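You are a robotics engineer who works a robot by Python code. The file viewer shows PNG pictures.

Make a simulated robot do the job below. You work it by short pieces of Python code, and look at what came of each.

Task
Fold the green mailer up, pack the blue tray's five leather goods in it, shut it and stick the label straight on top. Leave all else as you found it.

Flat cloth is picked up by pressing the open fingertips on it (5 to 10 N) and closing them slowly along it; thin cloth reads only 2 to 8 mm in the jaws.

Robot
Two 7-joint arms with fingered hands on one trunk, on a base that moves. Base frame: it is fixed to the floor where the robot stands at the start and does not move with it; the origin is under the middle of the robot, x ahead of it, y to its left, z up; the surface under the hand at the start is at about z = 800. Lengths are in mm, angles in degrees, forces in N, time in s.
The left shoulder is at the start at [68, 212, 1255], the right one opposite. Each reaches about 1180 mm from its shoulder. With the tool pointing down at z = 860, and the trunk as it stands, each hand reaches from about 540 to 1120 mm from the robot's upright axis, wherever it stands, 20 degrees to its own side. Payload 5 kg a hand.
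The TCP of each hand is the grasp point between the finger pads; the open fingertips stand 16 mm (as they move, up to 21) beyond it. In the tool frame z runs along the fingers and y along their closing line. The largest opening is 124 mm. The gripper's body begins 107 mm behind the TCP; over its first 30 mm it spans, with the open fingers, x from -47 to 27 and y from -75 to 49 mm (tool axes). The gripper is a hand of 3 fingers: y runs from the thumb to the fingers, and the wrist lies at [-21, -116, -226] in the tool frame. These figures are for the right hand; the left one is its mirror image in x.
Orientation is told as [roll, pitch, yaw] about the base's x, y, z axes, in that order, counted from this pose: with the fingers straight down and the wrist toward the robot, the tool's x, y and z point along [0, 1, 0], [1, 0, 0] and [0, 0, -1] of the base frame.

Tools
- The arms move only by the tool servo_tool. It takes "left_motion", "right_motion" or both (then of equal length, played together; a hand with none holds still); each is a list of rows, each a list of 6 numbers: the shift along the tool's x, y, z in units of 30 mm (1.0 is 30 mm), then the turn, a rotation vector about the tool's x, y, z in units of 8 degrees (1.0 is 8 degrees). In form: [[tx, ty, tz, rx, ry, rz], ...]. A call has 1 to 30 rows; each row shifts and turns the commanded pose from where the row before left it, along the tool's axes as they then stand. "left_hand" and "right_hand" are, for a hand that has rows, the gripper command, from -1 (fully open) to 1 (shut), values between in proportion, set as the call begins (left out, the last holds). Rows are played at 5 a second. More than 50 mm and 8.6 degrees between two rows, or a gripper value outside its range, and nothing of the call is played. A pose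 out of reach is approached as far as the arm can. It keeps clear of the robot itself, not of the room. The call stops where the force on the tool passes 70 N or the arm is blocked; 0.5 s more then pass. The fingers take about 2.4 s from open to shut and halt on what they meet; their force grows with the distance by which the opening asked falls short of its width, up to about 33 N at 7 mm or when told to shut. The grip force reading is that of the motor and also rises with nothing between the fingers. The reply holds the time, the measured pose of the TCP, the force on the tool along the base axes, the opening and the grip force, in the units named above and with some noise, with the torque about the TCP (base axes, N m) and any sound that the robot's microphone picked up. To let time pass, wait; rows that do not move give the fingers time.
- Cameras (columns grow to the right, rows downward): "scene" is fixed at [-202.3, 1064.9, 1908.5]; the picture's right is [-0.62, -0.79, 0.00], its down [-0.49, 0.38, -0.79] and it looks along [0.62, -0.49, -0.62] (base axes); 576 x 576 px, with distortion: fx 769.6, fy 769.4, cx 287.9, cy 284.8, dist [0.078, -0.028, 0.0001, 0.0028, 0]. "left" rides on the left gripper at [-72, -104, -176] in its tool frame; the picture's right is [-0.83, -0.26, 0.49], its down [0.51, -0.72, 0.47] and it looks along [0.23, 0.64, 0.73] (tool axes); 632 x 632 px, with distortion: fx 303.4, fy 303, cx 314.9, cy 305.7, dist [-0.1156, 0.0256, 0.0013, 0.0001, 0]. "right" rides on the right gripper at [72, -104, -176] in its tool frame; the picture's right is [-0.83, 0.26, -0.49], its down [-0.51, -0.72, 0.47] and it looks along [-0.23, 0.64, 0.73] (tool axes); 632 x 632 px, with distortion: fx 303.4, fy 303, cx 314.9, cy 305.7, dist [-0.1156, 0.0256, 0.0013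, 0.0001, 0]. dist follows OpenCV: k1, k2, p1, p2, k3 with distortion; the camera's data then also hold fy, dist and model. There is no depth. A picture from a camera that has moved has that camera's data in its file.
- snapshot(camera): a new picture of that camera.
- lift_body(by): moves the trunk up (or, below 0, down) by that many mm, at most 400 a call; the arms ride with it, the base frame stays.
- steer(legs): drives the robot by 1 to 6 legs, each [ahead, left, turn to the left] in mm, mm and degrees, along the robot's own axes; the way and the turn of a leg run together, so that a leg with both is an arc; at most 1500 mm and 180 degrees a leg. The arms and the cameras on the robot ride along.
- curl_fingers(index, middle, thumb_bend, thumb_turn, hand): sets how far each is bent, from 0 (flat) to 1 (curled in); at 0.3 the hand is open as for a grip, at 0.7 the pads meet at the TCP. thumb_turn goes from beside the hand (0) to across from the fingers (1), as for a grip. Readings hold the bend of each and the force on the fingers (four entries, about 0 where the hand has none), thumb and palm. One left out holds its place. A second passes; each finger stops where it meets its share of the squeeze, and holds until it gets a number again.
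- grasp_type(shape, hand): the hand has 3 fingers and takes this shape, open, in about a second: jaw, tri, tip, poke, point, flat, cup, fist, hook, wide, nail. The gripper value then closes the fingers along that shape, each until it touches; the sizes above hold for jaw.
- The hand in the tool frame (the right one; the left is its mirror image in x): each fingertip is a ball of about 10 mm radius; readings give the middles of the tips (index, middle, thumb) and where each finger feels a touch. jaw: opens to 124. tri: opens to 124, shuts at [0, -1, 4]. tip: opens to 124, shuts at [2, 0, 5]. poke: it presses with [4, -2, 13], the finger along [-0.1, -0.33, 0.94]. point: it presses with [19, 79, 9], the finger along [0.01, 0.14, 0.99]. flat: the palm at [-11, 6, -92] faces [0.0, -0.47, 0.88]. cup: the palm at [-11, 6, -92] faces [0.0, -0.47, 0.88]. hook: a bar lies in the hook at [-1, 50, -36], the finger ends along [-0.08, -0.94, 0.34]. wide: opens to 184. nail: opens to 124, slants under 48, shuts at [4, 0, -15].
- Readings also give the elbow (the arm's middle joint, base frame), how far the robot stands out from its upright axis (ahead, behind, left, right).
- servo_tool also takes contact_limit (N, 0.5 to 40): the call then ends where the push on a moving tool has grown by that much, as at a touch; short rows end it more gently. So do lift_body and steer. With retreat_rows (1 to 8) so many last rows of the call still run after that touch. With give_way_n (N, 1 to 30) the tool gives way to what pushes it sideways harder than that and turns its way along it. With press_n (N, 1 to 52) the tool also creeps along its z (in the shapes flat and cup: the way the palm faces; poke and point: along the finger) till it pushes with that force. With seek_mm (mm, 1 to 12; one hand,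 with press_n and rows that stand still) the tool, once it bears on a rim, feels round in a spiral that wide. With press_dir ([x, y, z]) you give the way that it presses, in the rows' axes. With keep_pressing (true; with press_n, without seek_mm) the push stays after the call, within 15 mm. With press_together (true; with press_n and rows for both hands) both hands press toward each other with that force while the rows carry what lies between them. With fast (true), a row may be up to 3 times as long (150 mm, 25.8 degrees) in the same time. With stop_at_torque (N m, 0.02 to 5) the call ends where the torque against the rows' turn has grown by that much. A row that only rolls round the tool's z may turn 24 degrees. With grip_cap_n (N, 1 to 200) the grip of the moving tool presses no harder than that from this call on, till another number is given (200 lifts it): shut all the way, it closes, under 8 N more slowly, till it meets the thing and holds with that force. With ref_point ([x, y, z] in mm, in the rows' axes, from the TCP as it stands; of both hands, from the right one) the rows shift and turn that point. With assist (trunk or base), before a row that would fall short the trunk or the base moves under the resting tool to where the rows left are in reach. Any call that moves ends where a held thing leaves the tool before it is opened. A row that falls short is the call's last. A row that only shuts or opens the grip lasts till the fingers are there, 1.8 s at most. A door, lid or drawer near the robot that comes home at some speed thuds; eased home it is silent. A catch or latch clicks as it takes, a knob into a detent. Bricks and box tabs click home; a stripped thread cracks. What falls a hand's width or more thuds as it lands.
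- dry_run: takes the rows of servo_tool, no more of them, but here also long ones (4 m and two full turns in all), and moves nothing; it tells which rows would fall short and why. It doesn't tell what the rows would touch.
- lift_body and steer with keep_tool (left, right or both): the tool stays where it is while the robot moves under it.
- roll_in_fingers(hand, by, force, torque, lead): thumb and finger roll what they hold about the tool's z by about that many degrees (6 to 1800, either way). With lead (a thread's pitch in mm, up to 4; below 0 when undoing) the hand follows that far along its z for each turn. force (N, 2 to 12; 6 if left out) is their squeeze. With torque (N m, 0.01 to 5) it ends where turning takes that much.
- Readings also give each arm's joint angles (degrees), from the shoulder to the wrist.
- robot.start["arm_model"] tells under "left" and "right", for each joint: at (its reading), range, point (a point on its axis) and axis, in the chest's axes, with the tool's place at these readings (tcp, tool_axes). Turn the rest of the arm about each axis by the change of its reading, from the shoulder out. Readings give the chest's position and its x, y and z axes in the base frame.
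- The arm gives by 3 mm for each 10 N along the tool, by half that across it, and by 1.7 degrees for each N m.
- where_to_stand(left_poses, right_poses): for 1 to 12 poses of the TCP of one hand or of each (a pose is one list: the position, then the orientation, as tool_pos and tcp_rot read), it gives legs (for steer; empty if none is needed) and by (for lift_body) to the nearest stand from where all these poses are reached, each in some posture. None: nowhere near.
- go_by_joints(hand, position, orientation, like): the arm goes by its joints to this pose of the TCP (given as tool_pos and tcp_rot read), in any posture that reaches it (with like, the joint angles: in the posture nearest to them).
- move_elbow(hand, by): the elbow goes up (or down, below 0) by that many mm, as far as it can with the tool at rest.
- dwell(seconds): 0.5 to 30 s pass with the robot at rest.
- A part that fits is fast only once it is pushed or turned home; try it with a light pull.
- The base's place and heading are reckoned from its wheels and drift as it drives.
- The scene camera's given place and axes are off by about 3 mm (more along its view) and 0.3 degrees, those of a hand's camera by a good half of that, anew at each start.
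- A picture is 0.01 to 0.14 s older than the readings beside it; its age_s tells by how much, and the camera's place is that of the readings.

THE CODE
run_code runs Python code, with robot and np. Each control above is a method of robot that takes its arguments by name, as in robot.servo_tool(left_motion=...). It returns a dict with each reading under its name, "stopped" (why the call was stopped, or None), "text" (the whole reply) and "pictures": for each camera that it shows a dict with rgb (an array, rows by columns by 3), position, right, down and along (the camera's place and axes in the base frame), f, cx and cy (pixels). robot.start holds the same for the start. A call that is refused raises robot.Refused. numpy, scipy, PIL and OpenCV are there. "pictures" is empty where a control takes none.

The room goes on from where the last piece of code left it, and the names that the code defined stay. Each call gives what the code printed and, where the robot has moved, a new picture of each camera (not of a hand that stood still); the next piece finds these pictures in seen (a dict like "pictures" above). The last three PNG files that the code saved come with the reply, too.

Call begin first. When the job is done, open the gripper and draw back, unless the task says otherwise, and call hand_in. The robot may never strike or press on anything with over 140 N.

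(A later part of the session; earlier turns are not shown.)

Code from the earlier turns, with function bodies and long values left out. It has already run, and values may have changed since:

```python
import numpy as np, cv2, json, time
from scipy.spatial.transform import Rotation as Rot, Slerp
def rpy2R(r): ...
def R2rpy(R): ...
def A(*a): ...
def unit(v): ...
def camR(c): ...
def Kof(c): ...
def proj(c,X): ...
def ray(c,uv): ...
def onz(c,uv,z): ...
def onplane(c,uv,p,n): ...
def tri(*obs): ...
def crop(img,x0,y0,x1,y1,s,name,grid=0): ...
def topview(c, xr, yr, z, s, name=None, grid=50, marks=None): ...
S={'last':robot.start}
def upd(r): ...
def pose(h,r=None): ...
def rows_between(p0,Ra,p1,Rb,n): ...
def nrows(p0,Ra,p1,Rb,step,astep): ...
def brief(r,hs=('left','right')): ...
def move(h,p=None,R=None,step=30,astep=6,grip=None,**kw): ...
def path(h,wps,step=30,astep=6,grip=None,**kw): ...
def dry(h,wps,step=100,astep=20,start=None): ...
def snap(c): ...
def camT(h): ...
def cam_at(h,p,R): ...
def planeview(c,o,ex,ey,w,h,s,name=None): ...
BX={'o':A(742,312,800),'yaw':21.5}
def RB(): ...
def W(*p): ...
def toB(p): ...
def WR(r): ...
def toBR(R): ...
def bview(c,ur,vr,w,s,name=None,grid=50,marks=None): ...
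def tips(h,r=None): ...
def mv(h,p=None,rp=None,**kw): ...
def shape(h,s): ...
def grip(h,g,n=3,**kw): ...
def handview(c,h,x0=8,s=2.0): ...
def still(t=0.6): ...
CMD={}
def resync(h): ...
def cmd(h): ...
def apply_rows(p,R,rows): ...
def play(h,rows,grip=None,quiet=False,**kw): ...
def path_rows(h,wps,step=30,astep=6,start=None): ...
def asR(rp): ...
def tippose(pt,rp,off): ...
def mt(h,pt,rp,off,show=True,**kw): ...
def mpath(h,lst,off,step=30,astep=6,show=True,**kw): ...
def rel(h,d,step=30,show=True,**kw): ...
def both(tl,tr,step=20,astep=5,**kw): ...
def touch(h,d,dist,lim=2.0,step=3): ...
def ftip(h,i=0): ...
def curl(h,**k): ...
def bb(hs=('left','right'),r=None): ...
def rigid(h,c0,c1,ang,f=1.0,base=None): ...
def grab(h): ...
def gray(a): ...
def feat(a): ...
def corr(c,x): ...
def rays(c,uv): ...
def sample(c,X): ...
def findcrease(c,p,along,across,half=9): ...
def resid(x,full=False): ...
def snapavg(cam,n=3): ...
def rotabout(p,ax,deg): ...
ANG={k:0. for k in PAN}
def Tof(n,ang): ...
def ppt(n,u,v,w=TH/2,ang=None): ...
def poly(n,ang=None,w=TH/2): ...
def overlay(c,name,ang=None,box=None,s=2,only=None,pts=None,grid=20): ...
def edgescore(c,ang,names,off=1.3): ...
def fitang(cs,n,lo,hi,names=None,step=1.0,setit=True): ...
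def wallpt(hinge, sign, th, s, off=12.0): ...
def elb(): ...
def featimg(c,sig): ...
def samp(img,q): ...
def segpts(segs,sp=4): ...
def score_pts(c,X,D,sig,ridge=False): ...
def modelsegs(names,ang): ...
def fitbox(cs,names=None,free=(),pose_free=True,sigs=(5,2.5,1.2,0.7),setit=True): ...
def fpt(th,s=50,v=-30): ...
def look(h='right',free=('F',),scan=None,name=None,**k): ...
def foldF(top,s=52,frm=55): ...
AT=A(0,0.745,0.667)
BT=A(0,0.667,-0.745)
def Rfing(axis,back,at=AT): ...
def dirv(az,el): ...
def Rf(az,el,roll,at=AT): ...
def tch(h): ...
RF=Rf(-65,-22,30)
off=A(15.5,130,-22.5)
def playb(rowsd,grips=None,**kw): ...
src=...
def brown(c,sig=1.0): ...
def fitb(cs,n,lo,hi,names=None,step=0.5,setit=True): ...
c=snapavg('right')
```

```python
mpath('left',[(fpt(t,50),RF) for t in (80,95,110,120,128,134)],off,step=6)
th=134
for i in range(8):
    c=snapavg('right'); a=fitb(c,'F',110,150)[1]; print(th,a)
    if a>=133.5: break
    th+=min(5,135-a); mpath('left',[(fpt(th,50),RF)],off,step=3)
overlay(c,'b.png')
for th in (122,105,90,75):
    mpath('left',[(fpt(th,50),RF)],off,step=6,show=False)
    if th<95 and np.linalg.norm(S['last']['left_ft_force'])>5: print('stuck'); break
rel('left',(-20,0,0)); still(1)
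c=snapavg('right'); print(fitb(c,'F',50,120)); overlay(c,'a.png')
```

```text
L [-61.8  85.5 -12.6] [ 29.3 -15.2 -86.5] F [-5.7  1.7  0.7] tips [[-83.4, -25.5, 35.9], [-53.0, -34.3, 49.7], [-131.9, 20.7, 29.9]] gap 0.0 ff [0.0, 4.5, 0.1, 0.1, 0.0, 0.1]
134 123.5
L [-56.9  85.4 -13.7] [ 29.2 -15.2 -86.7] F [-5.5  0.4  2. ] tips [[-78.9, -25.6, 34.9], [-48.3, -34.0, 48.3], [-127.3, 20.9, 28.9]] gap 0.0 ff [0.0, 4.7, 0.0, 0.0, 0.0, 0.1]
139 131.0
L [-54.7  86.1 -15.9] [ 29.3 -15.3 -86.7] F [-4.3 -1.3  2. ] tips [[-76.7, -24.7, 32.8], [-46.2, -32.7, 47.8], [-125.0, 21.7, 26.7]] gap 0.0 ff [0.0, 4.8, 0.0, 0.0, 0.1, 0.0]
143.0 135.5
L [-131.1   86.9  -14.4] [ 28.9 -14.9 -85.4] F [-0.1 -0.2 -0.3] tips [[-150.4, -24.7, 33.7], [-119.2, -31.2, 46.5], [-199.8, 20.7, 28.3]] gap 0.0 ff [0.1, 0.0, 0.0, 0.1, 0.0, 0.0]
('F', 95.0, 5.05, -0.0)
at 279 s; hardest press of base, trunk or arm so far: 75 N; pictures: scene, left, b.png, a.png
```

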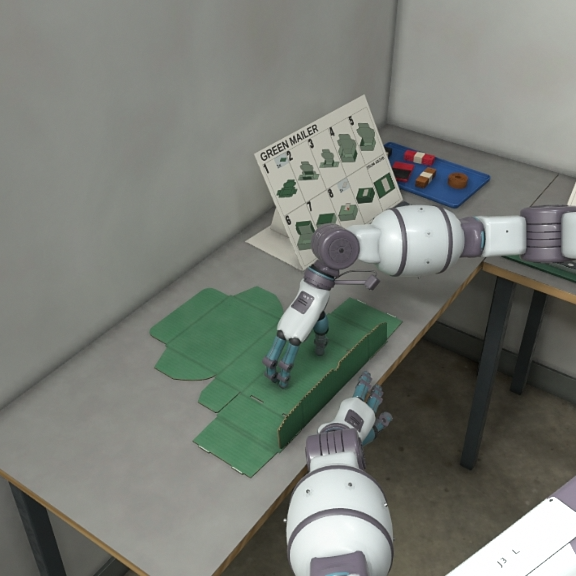

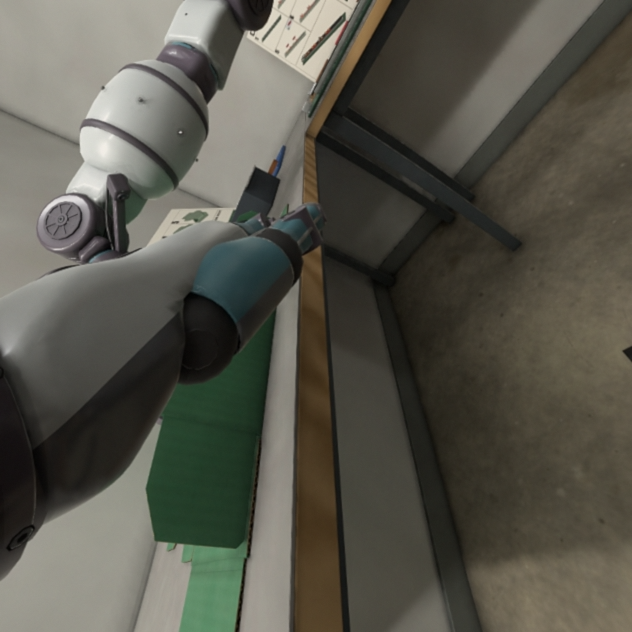

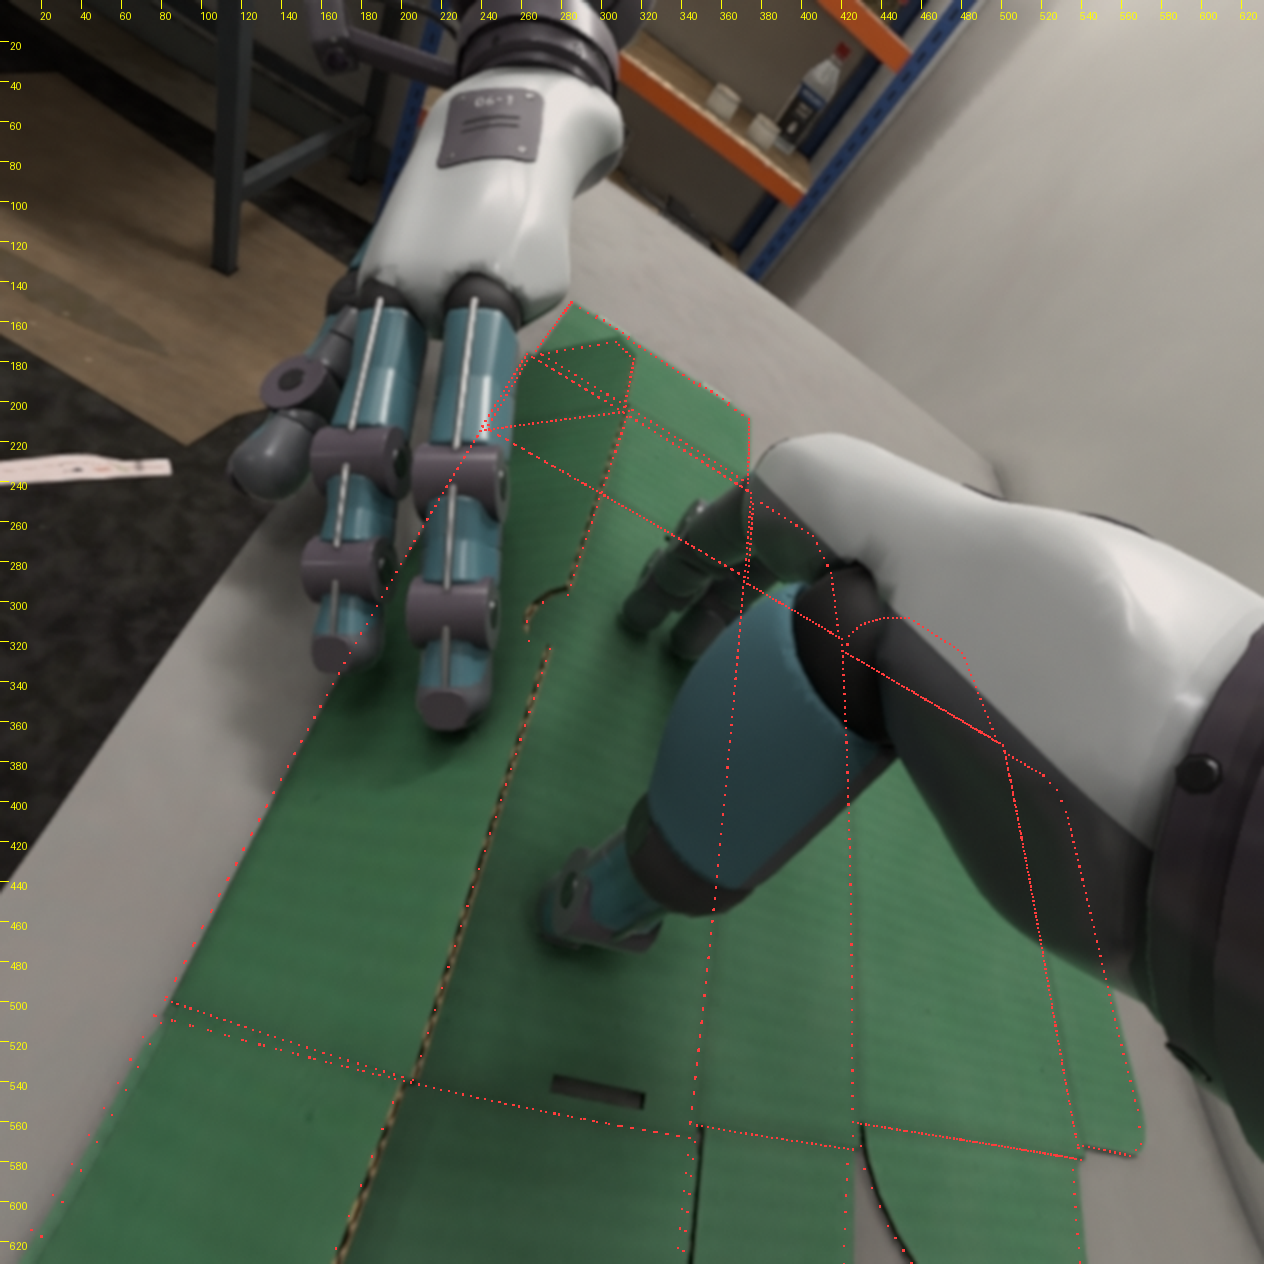

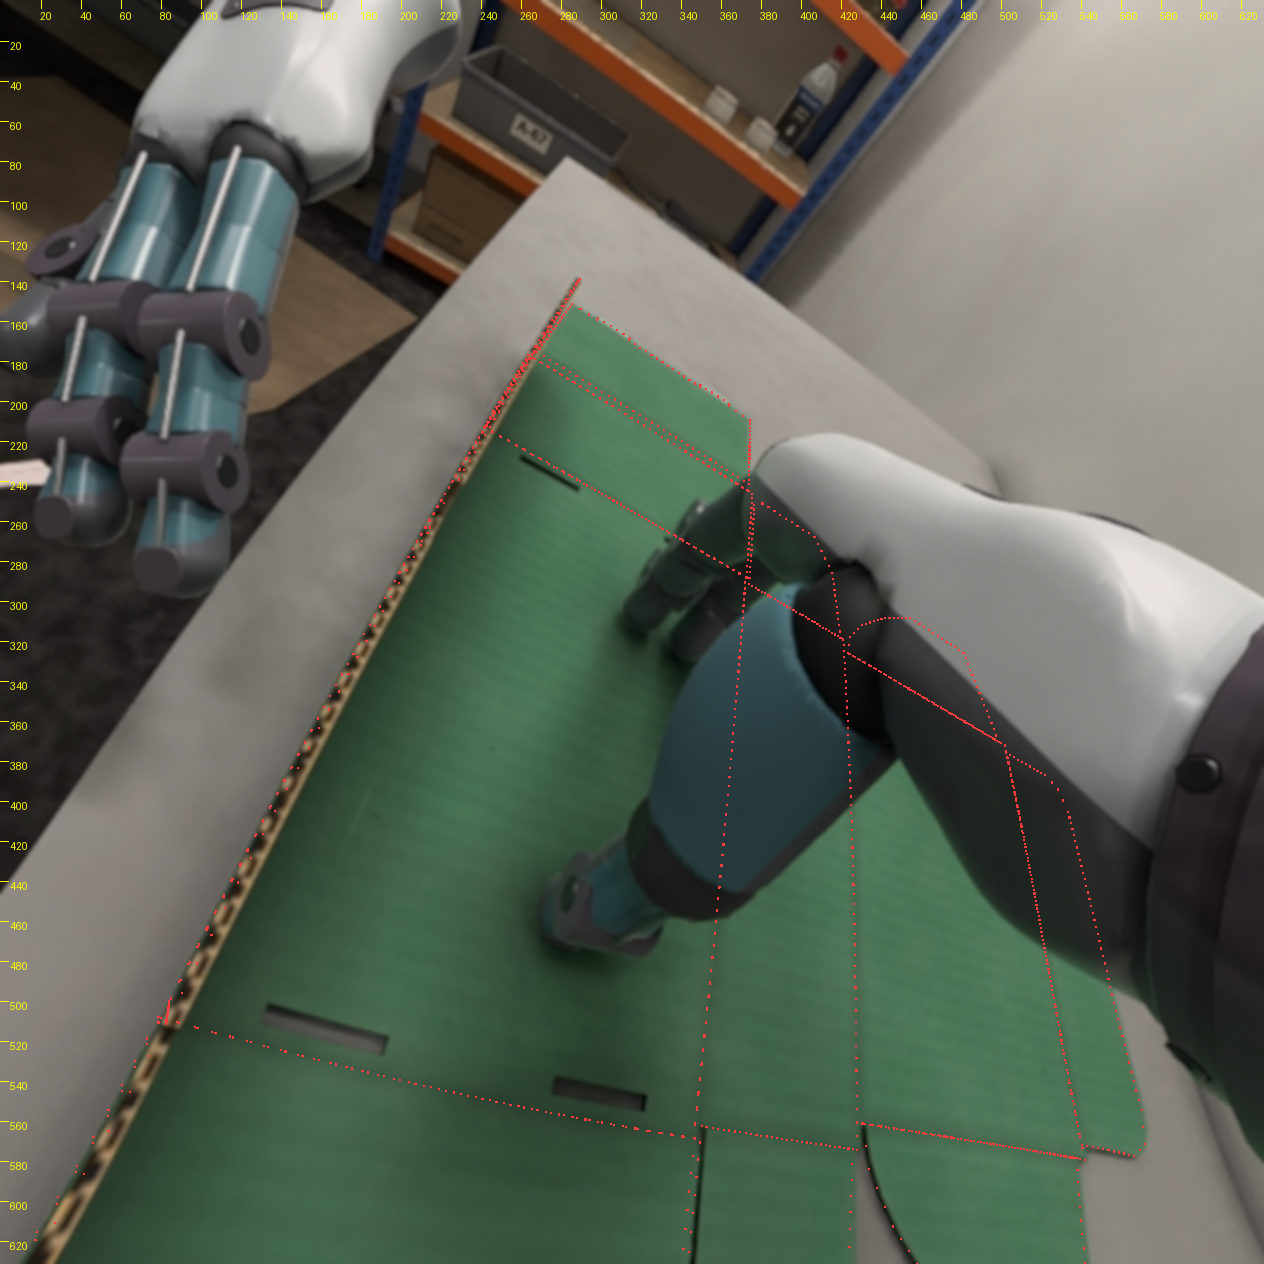

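```python
ANG['F']=95.5
mpath('left',[((-150,20,120),RF),((-100,200,180),Rf(-30,-35,0))],off)
rel('right',(0,0,20),step=7); mv('right',(20,-40,140),[0,0,85]); mv('right',(0,-120,170),[0,0,20])
mv('left',(30,300,170),[0,0,0]); elb()
r=upd(robot.steer(legs=[[130,20,0]])); print(r['stopped'],r['robot x, y, heading'],toB(list(r['robot x, y, heading'][:2])+[800]),r['stands out']); resync('left'); resync('right'); bb(); elb()
for b in (0.15,0.2,0.0):
    curl('left',index=b,middle=b); still(0.7); print(b,S['last']['left_fingertips'],S['last']['left_bend'])
def Rlid(th,slope=15,extra=10):
    t=np.radians(th); n=A(-np.sin(t),0,np.cos(t)); s=np.radians(slope)
    a=A(0,-np.cos(s),0)-A(0,0,1)*np.sin(s); t2=np.radians(th-extra); n2=A(-np.sin(t2),0,np.cos(t2))
    return Rfing(a,-n2)
off=A(15.5,130,-22.5)
r=dry('left',[tippose((150,230,150),Rf(-60,-25,0),off),tippose((190,230,120),Rlid(90),off),tippose((190,230,60),Rlid(0),off),tippose((190,70,15),Rlid(0),off)])
```

```text
L [-215.7  248.3  143. ] [  0.1  -7.  -30.2] F [-0.8 -0.8 -0.3] tips [[-125.3, 177.3, 186.9], [-98.5, 198.3, 182.4], [-188.6, 172.1, 209.1]] gap 0.0 ff [0.1, 0.0, 0.0, 0.0, 0.0, 0.0]
  (resync right 11.9 0.6 )
R [19.3 -7.1 26.4] [-0. -1. 85.] F [-0.5 -0.7  0.2] tips [[15.2, 51.8, 22.6], [39.9, 50.8, 22.0], [14.1, -67.0, 21.1]] gap 102.3 ff [0.1, 0.0, 0.0, 0.0, 0.0, 0.1]
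R [ 19.6 -39.8 139.7] [-0.2 -0.1 84.9] F [-0.1 -0.3  0.8] tips [[15.6, 19.1, 135.0], [40.3, 18.0, 134.5], [14.0, -100.5, 135.5]] gap 100.2 ff [0.0, 0.1, 0.0, 0.0, 0.0, 0.1]
R [  -0.6 -120.3  170.8] [ 0.1  0.  19.6] F [0.8 0.1 0.6] tips [[51.2, -92.0, 166.0], [60.6, -114.9, 165.4], [-58.1, -140.6, 166.7]] gap 100.2 ff [0.0, 0.0, 0.1, 0.0, 0.1, 0.0]
L [ 32.9 298.1 170.5] [-0.   0.1 -0.1] F [ 0.2 -0.3  0.1] tips [[151.3, 282.0, 200.0], [163.3, 313.6, 194.0], [102.3, 245.8, 228.6]] gap 0.0 ff [0.0, 0.0, 0.0, 0.0, 0.1, 0.1]
elbows [-452.  558.  348.] [-312. -551.  281.]
None [83.2, 156.4, 16.3] [-607.71009157  -38.63612658    0.        ] [922.0, 260.0, 707.0, 590.0]
L [160.6 320.9 171.5] [-0.   0.1 -0.1] F [-0.8  0.3  0. ] tips [[279.0, 304.8, 201.0], [291.1, 336.4, 195.0], [230.0, 268.6, 229.6]] gap 0.0 ff [0.0, 0.0, 0.0, 0.0, 0.0, 0.0]
R [127.2 -97.9 169.7] [-0.1  0.1 19.7] F [ 0.5 -0.3 -0.7] tips [[179.0, -69.6, 164.8], [188.4, -92.5, 164.2], [69.7, -118.4, 165.7]] gap 100.2 ff [0.0, 0.1, 0.1, 0.0, 0.0, 0.1]
elbows [-324.  583.  345.] [-187. -526.  280.]
0.15 [[-12.1, 95.1, -8.3], [14.7, 103.5, -2.1], [-51.4, 69.2, -57.4]] [0.16, 0.15, 0.75, 0.06]
0.2 [[-11.7, 89.5, -4.2], [15.4, 92.3, 1.6], [-51.4, 69.2, -57.4]] [0.19, 0.2, 0.34, 0.19]
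0.0 [[-15.9, 119.2, -31.3], [14.5, 131.7, -24.4], [-51.4, 69.2, -57.4]] [0.0, 0.0, 0.71, 0.0]
16 rows: every row is in reach
left fingertips at the last pose, as now bent (base frame): [[853.0, 487.0, 814.0], [827.0, 465.0, 813.0], [876.0, 546.0, 835.0]]
at 298 s; hardest press of base, trunk or arm so far: 75 N; pictures: scene, right, left
```

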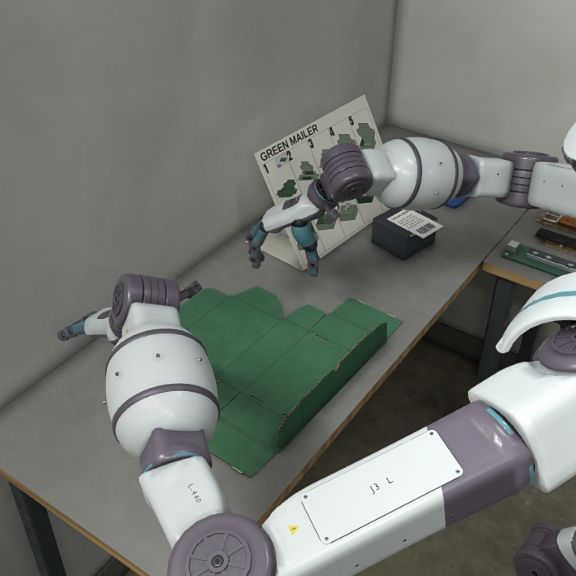

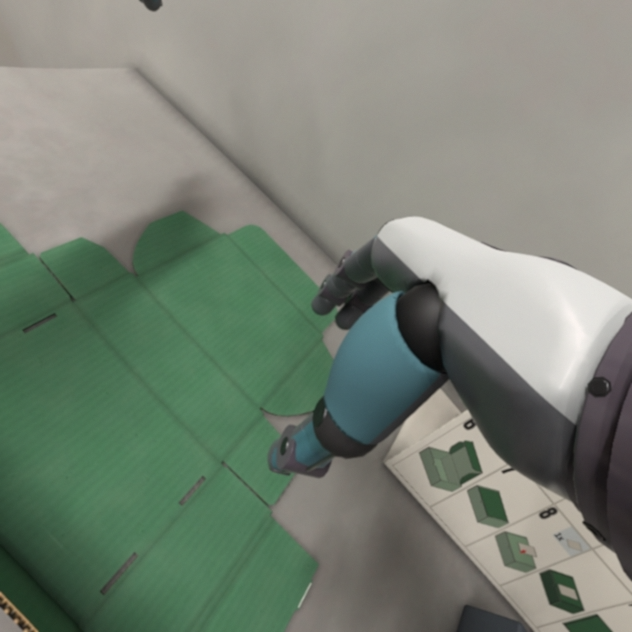

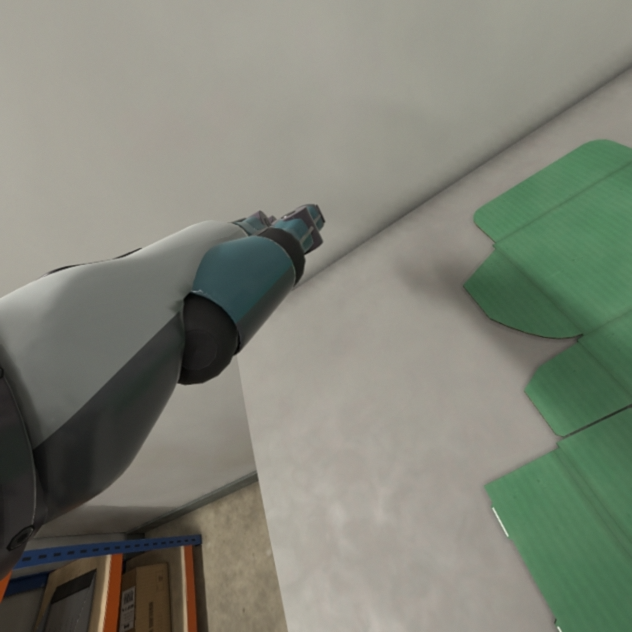

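```python
mpath('left',[((170,260,170),Rf(-60,-25,0)),((190,250,130),Rlid(90)),((190,240,70),Rlid(0,13))],off); elb(); print(S['last']['left_joint angles'])
grip('right',0.2,5)
mv('right',(-50,-60,150),[0,0,10]); elb()
cr=snapavg('right'); fitbox(cr); print(fitb(cr,'F',80,110)); overlay(cr,'a.png')
```

```text
L [224.  298.9 184.3] [ 162.9   53.9 -101.9] F [-0.  -0.1  0.4] tips [[221.6, 255.6, 68.0], [190.6, 242.3, 66.7], [258.8, 307.7, 87.2]] gap 51.3 ff [0.0, 0.0, 0.0, 0.0, 0.0, 0.0]
elbows [-242.  473.  238.] [-188. -527.  278.]
[76.7, 40.3, -44.6, 45.1, 144.9, -93.8, 91.4]
R [-49.7 -59.6 149.6] [ 0.   0.3 10. ] F [-0.3 -0.   0.4] tips [[-17.0, -44.9, 144.9], [-12.7, -68.9, 144.8], [-85.3, -65.2, 145.7]] gap 48.4 ff [0.0, 0.1, 0.1, 0.0, 0.0, 0.0]
elbows [-242.  473.  238.] [-202. -518.  234.]
fit (array([-2.6, -0.7]), np.float64(0.21)) {} score 269.8
('F', 94.5, 5.7, -0.06)
at 311 s; hardest press of base, trunk or arm so far: 75 N; pictures: scene, right, left, a.png
```

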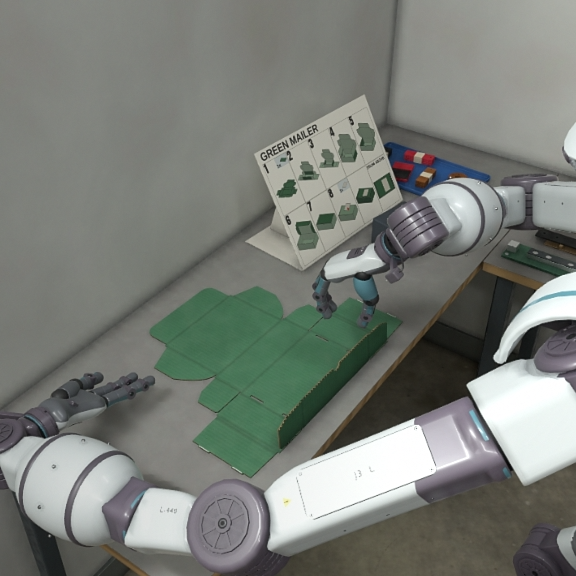

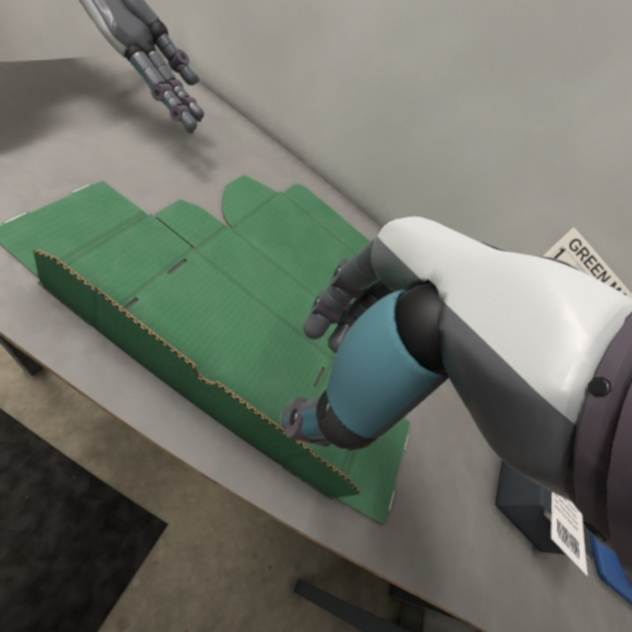

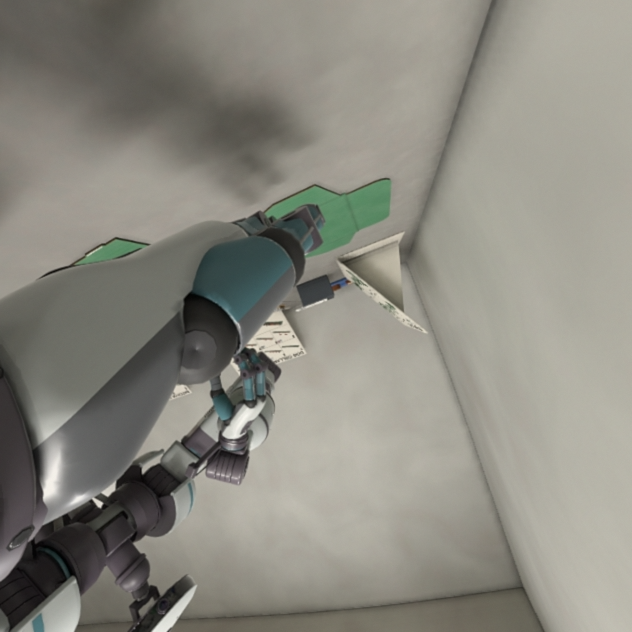

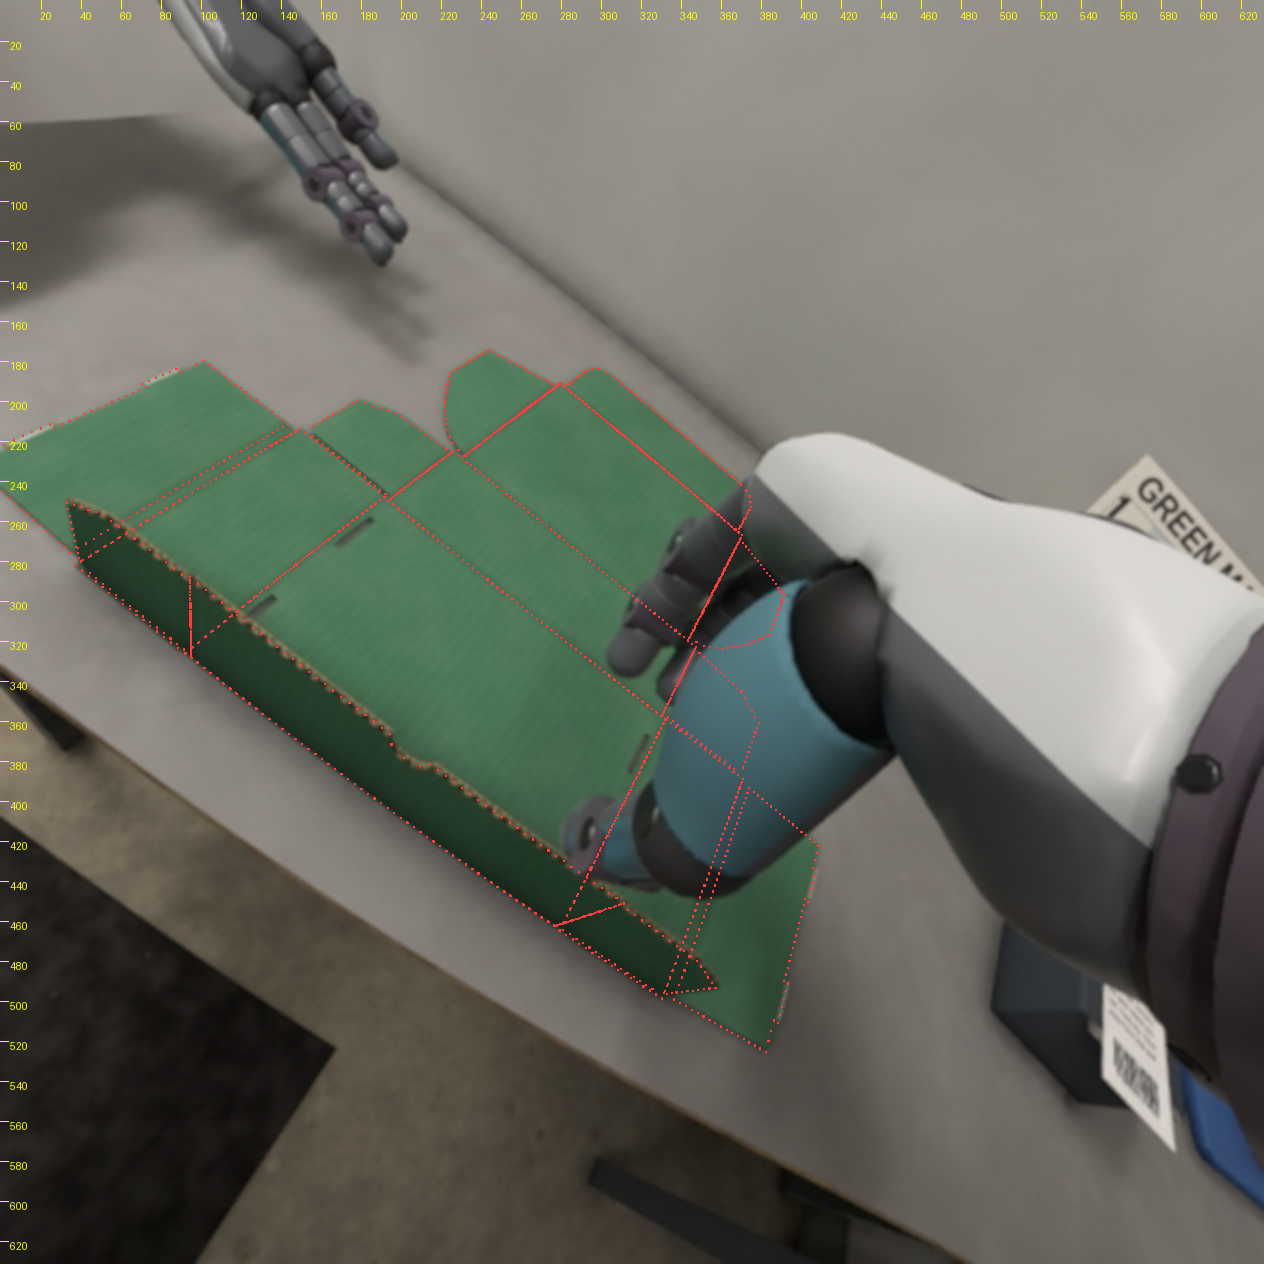

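```python
mv('right',(-71,-45,100),[0,4,0]); elb()
mv('right',(-71.5,-45,54),[0,4,0],step=10,contact_limit=3); elb()
r=grip('right',1,10,grip_cap_n=14); bb('right'); print(r['right_finger_force'],tch('right'))
Pp=cmd('right')
def tilted(pitch,roll,base):
    # rotate about the tuck's far right corner
    piv=W(358,-82,0); Rr=RB()@Rot.from_euler('xy',[roll,pitch],degrees=True).as_matrix()@RB().T
    return piv+Rr@(base[0]-piv),Rr@base[1]
move('right',*tilted(4,0,Pp),step=8,quiet=True); bb('right')
move('right',*tilted(9,7,Pp),step=8,astep=1.5,quiet=True); bb('right'); print(S['last']['right_moment']); elb()
```

```text
R [-71.  -44.4  99.5] [0.1 3.9 0.1] F [-0.8  0.   0.1] tips [[-36.6, -35.6, 92.7], [-36.4, -59.9, 92.5], [-107.2, -43.9, 97.9]] gap 48.4 ff [0.0, 0.1, 0.0, 0.0, 0.1, 0.0]
elbows [-237.  475.  238.] [-208. -487.  199.]
R [-72.  -43.6  54.2] [-0.1  4.   0.1] F [ 0.  -0.2 -0.2] tips [[-37.6, -34.8, 47.3], [-37.5, -59.1, 47.2], [-108.2, -43.1, 52.6]] gap 48.4 ff [0.0, 0.0, 0.0, 0.1, 0.0, 0.0]
elbows [-237.  475.  238.] [-228. -489.  181.]
R [-71.9 -43.6  54.4] [-0.   4.   0.1] F [-0.1  0.   0.3] tips [[-63.5, -34.2, 50.3], [-64.4, -59.2, 49.5], [-83.2, -43.6, 50.8]] gap 0.1 ff [6.6, 6.7, 0.0, 0.0, 13.2, 0.1]
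13.9 ['right_touch: [[9.2, 0.1, 5.0], [-16.4, 0.7, 5.0], [0.2, -2.9, 2.7]]']
R [-67.2 -44.8  83.6] [-0.2  8.1  0.2] F [ 0.7  0.7 -0.3] tips [[-59.2, -35.3, 78.9], [-60.1, -60.3, 78.2], [-78.8, -44.8, 80.8]] gap 0.1 ff [6.8, 6.3, 0.0, 0.1, 13.0, 0.0]
R [-58.4 -52.  124.6] [ 7.3 13.2  0.5] F [-0.2  0.1  0.7] tips [[-50.5, -42.1, 120.4], [-52.9, -67.4, 116.1], [-70.1, -51.5, 122.9]] gap 0.1 ff [6.3, 6.7, 0.1, 0.0, 13.1, 0.1]
[-0.01, 0.03, 0.09]
elbows [-238.  472.  240.] [-213. -506.  209.]
at 321 s; hardest press of base, trunk or arm so far: 75 N; pictures: scene, right
```

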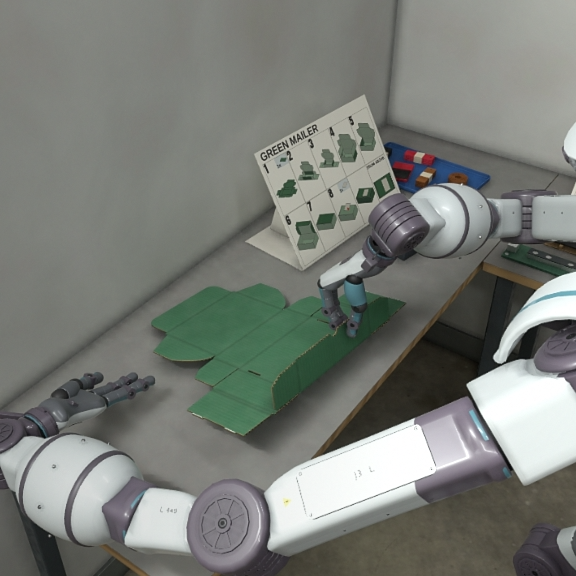

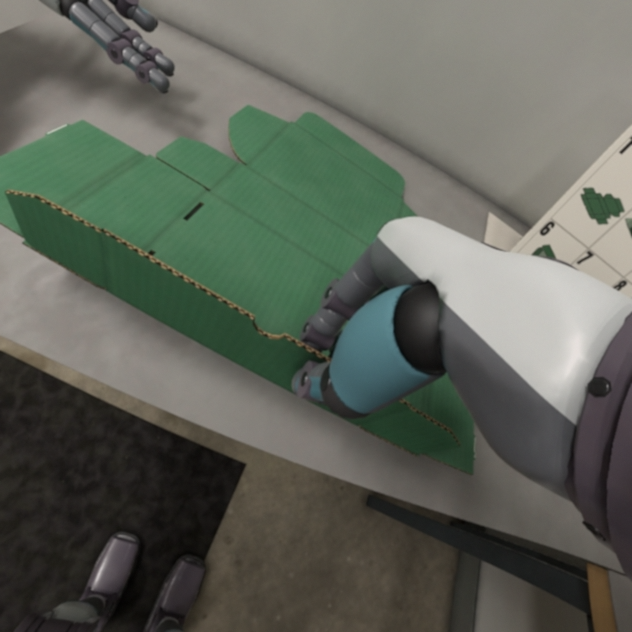

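```python
mpath('left',[((190,215,35),Rlid(0,13))],off,step=15); elb()
mpath('left',[((190,205,18),Rlid(0,13))],off,step=5,contact_limit=3); elb()
cl=snapavg('left'); cr=snapavg('right')
def rotview(c,name,box,s):
    crop(c,*box,s,name,grid=20)
crop(cl,150,100,450,400,3.5,'a.png',grid=20); crop(cr,100,40,400,240,4,'b.png',grid=20)
```

```text
L [222.3 274.  149.3] [ 162.9   54.  -101.3] F [-1.   0.6  0.1] tips [[220.3, 230.9, 32.9], [189.5, 217.3, 31.6], [257.0, 283.3, 52.2]] gap 51.3 ff [0.1, 0.1, 0.0, 0.1, 0.0, 0.0]
elbows [-244.  465.  218.] [-213. -506.  209.]
L [223.4 264.4 132.3] [ 162.8   54.  -101.4] F [-0.5 -0.4  0.8] tips [[221.4, 221.4, 15.9], [190.5, 207.8, 14.6], [258.1, 273.8, 35.2]] gap 51.3 ff [0.1, 0.0, 0.0, 0.1, 0.1, 0.0]
elbows [-241.  457.  212.] [-212. -505.  208.]
at 324 s; hardest press of base, trunk or arm so far: 75 N; pictures: scene, left, a.png, b.png
```

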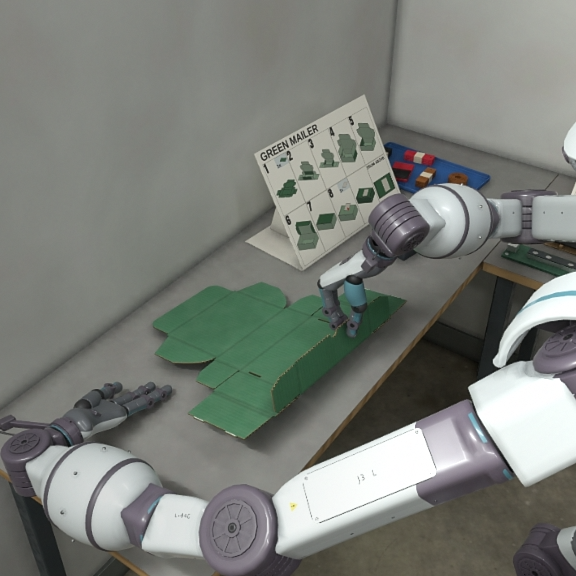

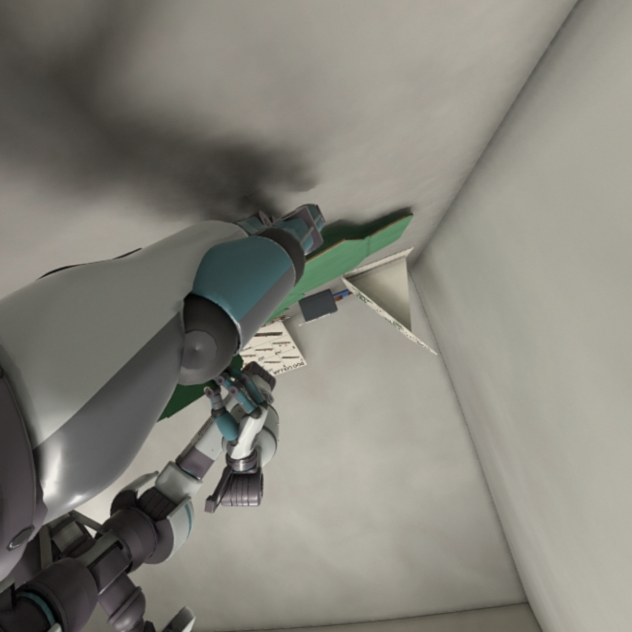

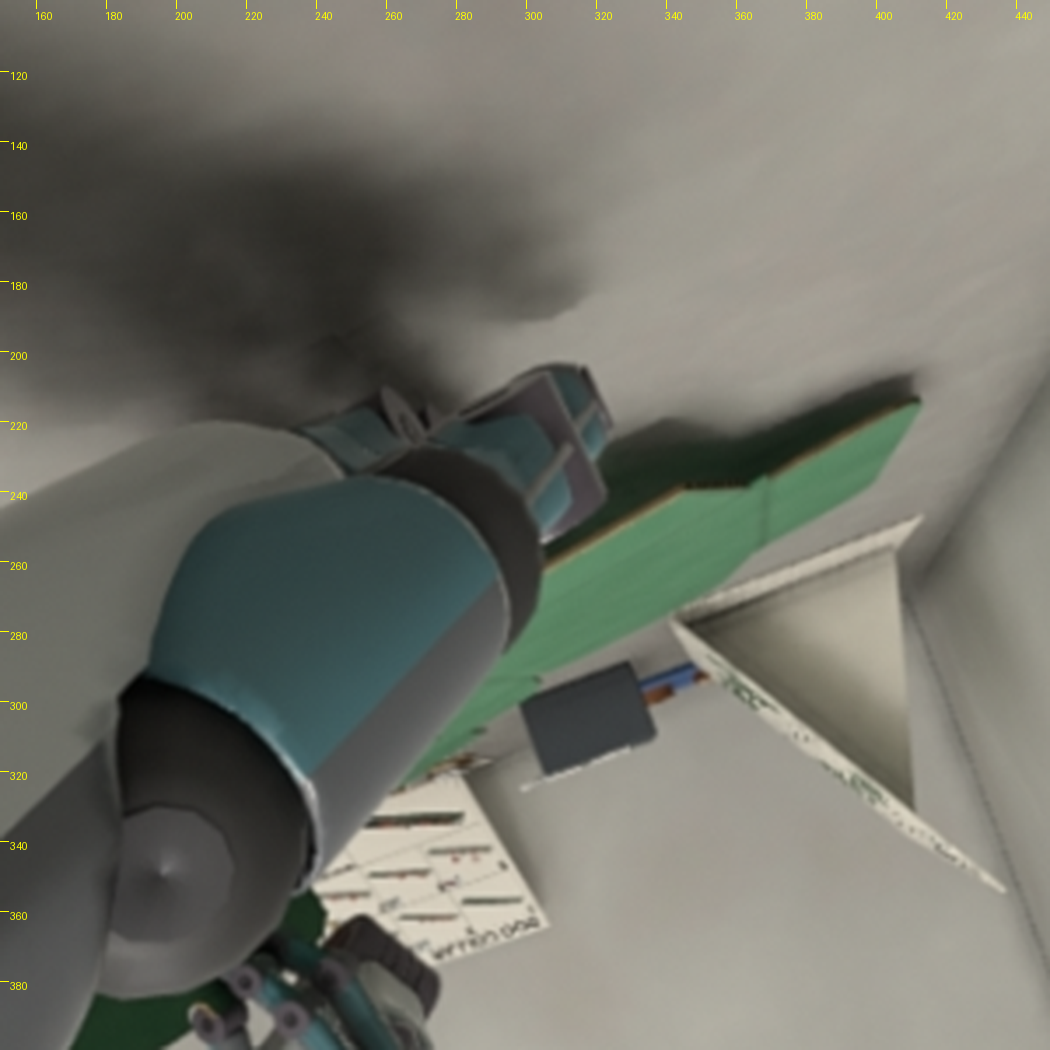

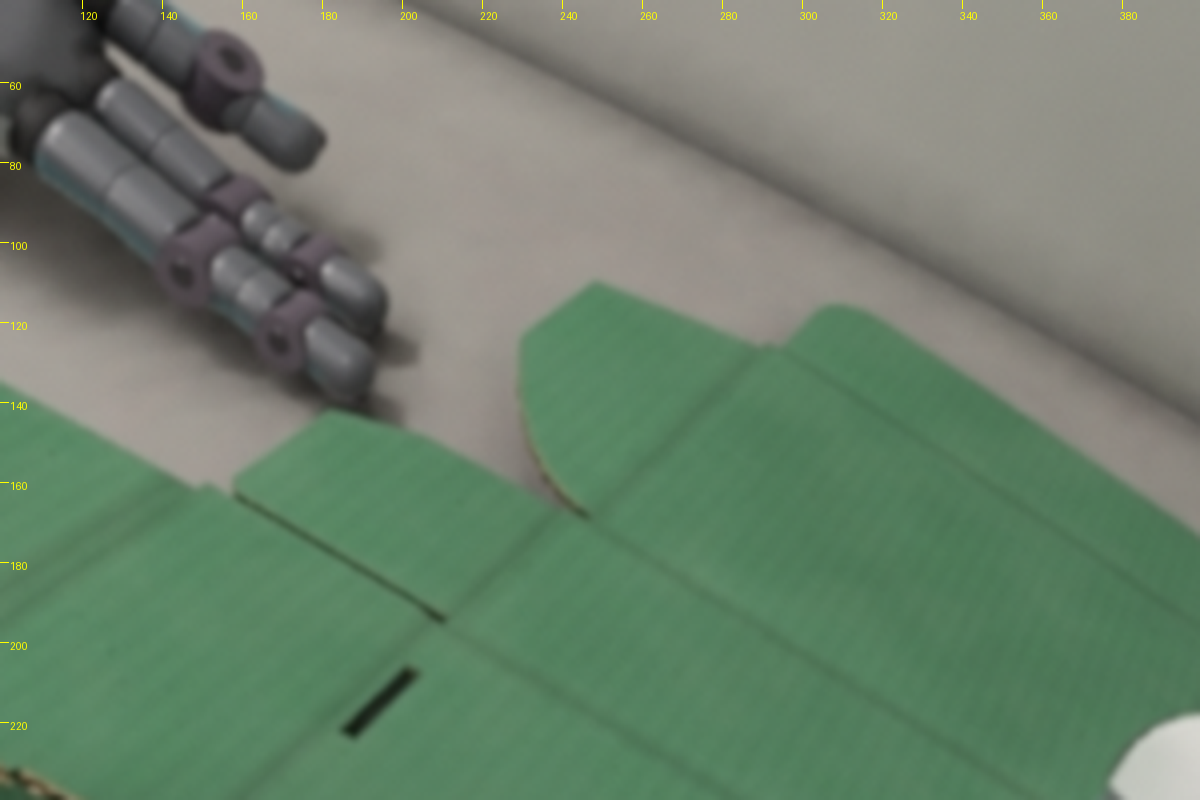

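```python
for a,b in (((345,239),(248.5,109.5)),((412,214),(314,115.5))):
    X,e=tri((cl,a),(cr,b)); print(toB(X).round(1),e)
rel('left',(0,20,30))
for tb,tt in ((0.0,0.0),(0.3,0.0),(0.5,0.0)):
    curl('left',thumb_bend=tb,thumb_turn=tt); still(0.6); print(tb,tt,S['last']['left_fingertips'],S['last']['left_bend']); bb('left')
```

```text
[274.  157.1  28. ] [1.2, 1.2]
[361.3  78.   12.6] [0.7, 0.7]
L [223.2 285.5 163.2] [ 162.7   54.1 -101.5] F [-0.1 -0.4  0.1] tips [[221.1, 242.7, 46.7], [190.3, 229.1, 45.4], [257.8, 295.0, 66.0]] gap 51.3 ff [0.0, 0.1, 0.0, 0.0, 0.0, 0.0]
0.0 0.0 [[-16.2, 119.2, -30.5], [14.5, 131.7, -24.4], [-133.3, -54.1, -109.0]] [0.0, 0.0, 0.05, 0.03]
L [223.3 285.5 162.9] [ 162.9   53.9 -101.3] F [0.  0.  0.4] tips [[221.4, 242.2, 46.6], [190.5, 228.6, 45.3], [345.8, 411.7, 122.1]] gap 207.8 ff [0.0, 0.0, 0.0, 0.0, 0.1, 0.1]
0.3 0.0 [[-16.2, 119.2, -30.5], [14.5, 131.7, -24.4], [-133.9, -33.6, -98.1]] [0.0, 0.0, 0.29, 0.01]
L [223.3 285.4 162.9] [ 162.9   53.9 -101.4] F [ 0.4 -0.5 -0.8] tips [[221.2, 242.1, 46.6], [190.4, 228.6, 45.3], [345.6, 390.7, 111.6]] gap 189.5 ff [0.0, 0.0, 0.1, 0.1, 0.1, 0.1]
0.5 0.0 [[-16.2, 119.2, -30.5], [14.5, 131.7, -24.4], [-125.0, -3.6, -94.2]] [0.0, 0.0, 0.38, 0.08]
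L [223.3 285.4 162.9] [ 162.9   53.9 -101.4] F [-0.5  0.1 -0.7] tips [[221.2, 242.1, 46.6], [190.4, 228.6, 45.3], [333.9, 369.8, 91.1]] gap 161.0 ff [0.1, 0.0, 0.0, 0.0, 0.0, 0.0]
at 330 s; hardest press of base, trunk or arm so far: 75 N; pictures: scene, left
```

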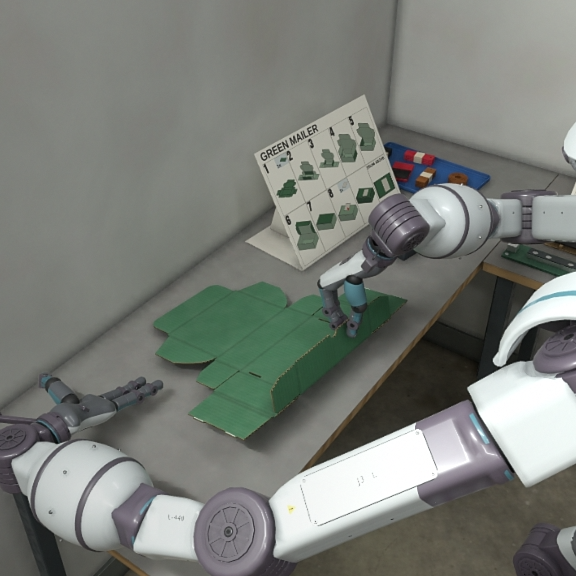

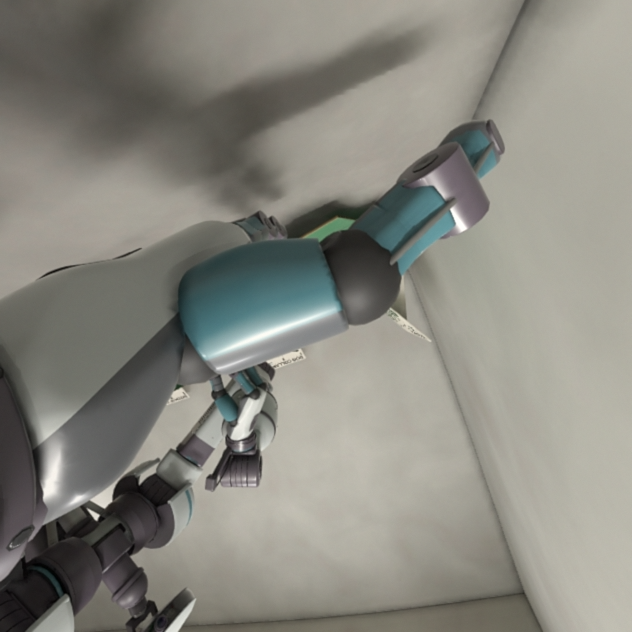

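```python
move('right',*tilted(12,10,Pp),step=8,astep=1.5,quiet=True); bb('right')
off=A(14.5,131.7,-24.4)
mpath('left',[((190,205,25),Rlid(0,13))],off,step=15)
mpath('left',[((190,195,15),Rlid(0,13))],off,step=5,contact_limit=3)
mpath('left',[((190,70,15),Rlid(0,13))],off,step=5,contact_limit=3); elb(); print(tch('left'))
```

```text
R [-50.5 -52.3 146.3] [10.3 15.9  0.6] F [0.  0.1 0.1] tips [[-43.7, -43.8, 140.2], [-45.7, -67.3, 136.8], [-60.9, -50.9, 145.2]] gap 0.1 ff [6.0, 7.9, 0.0, 0.0, 14.0, 0.0]
L [222.3 264.9 142.3] [ 163.    53.9 -101.3] F [ 0.5  0.4 -0.7] tips [[220.4, 221.6, 26.0], [189.6, 208.1, 24.6], [332.4, 350.1, 70.5]] gap 161.4 ff [0.0, 0.1, 0.1, 0.0, 0.0, 0.0]
L [222.9 254.3 132.7] [ 162.9   53.9 -101.4] F [-0.4 -0.3  0.3] tips [[220.9, 211.1, 16.4], [190.0, 197.5, 15.1], [333.3, 338.6, 61.4]] gap 161.1 ff [0.1, 0.1, 0.0, 0.1, 0.0, 0.0]
L [223.1 129.3 132.9] [ 162.9   53.9 -101.4] F [0.7 0.4 0. ] tips [[221.0, 86.0, 16.6], [190.2, 72.5, 15.3], [334.8, 214.3, 62.5]] gap 161.6 ff [0.1, 0.0, 0.1, 0.0, 0.0, 0.0]
elbows [-249.  427.  172.] [-210. -507.  213.]
[]
at 339 s; hardest press of base, trunk or arm so far: 75 N; pictures: scene, right, left
```

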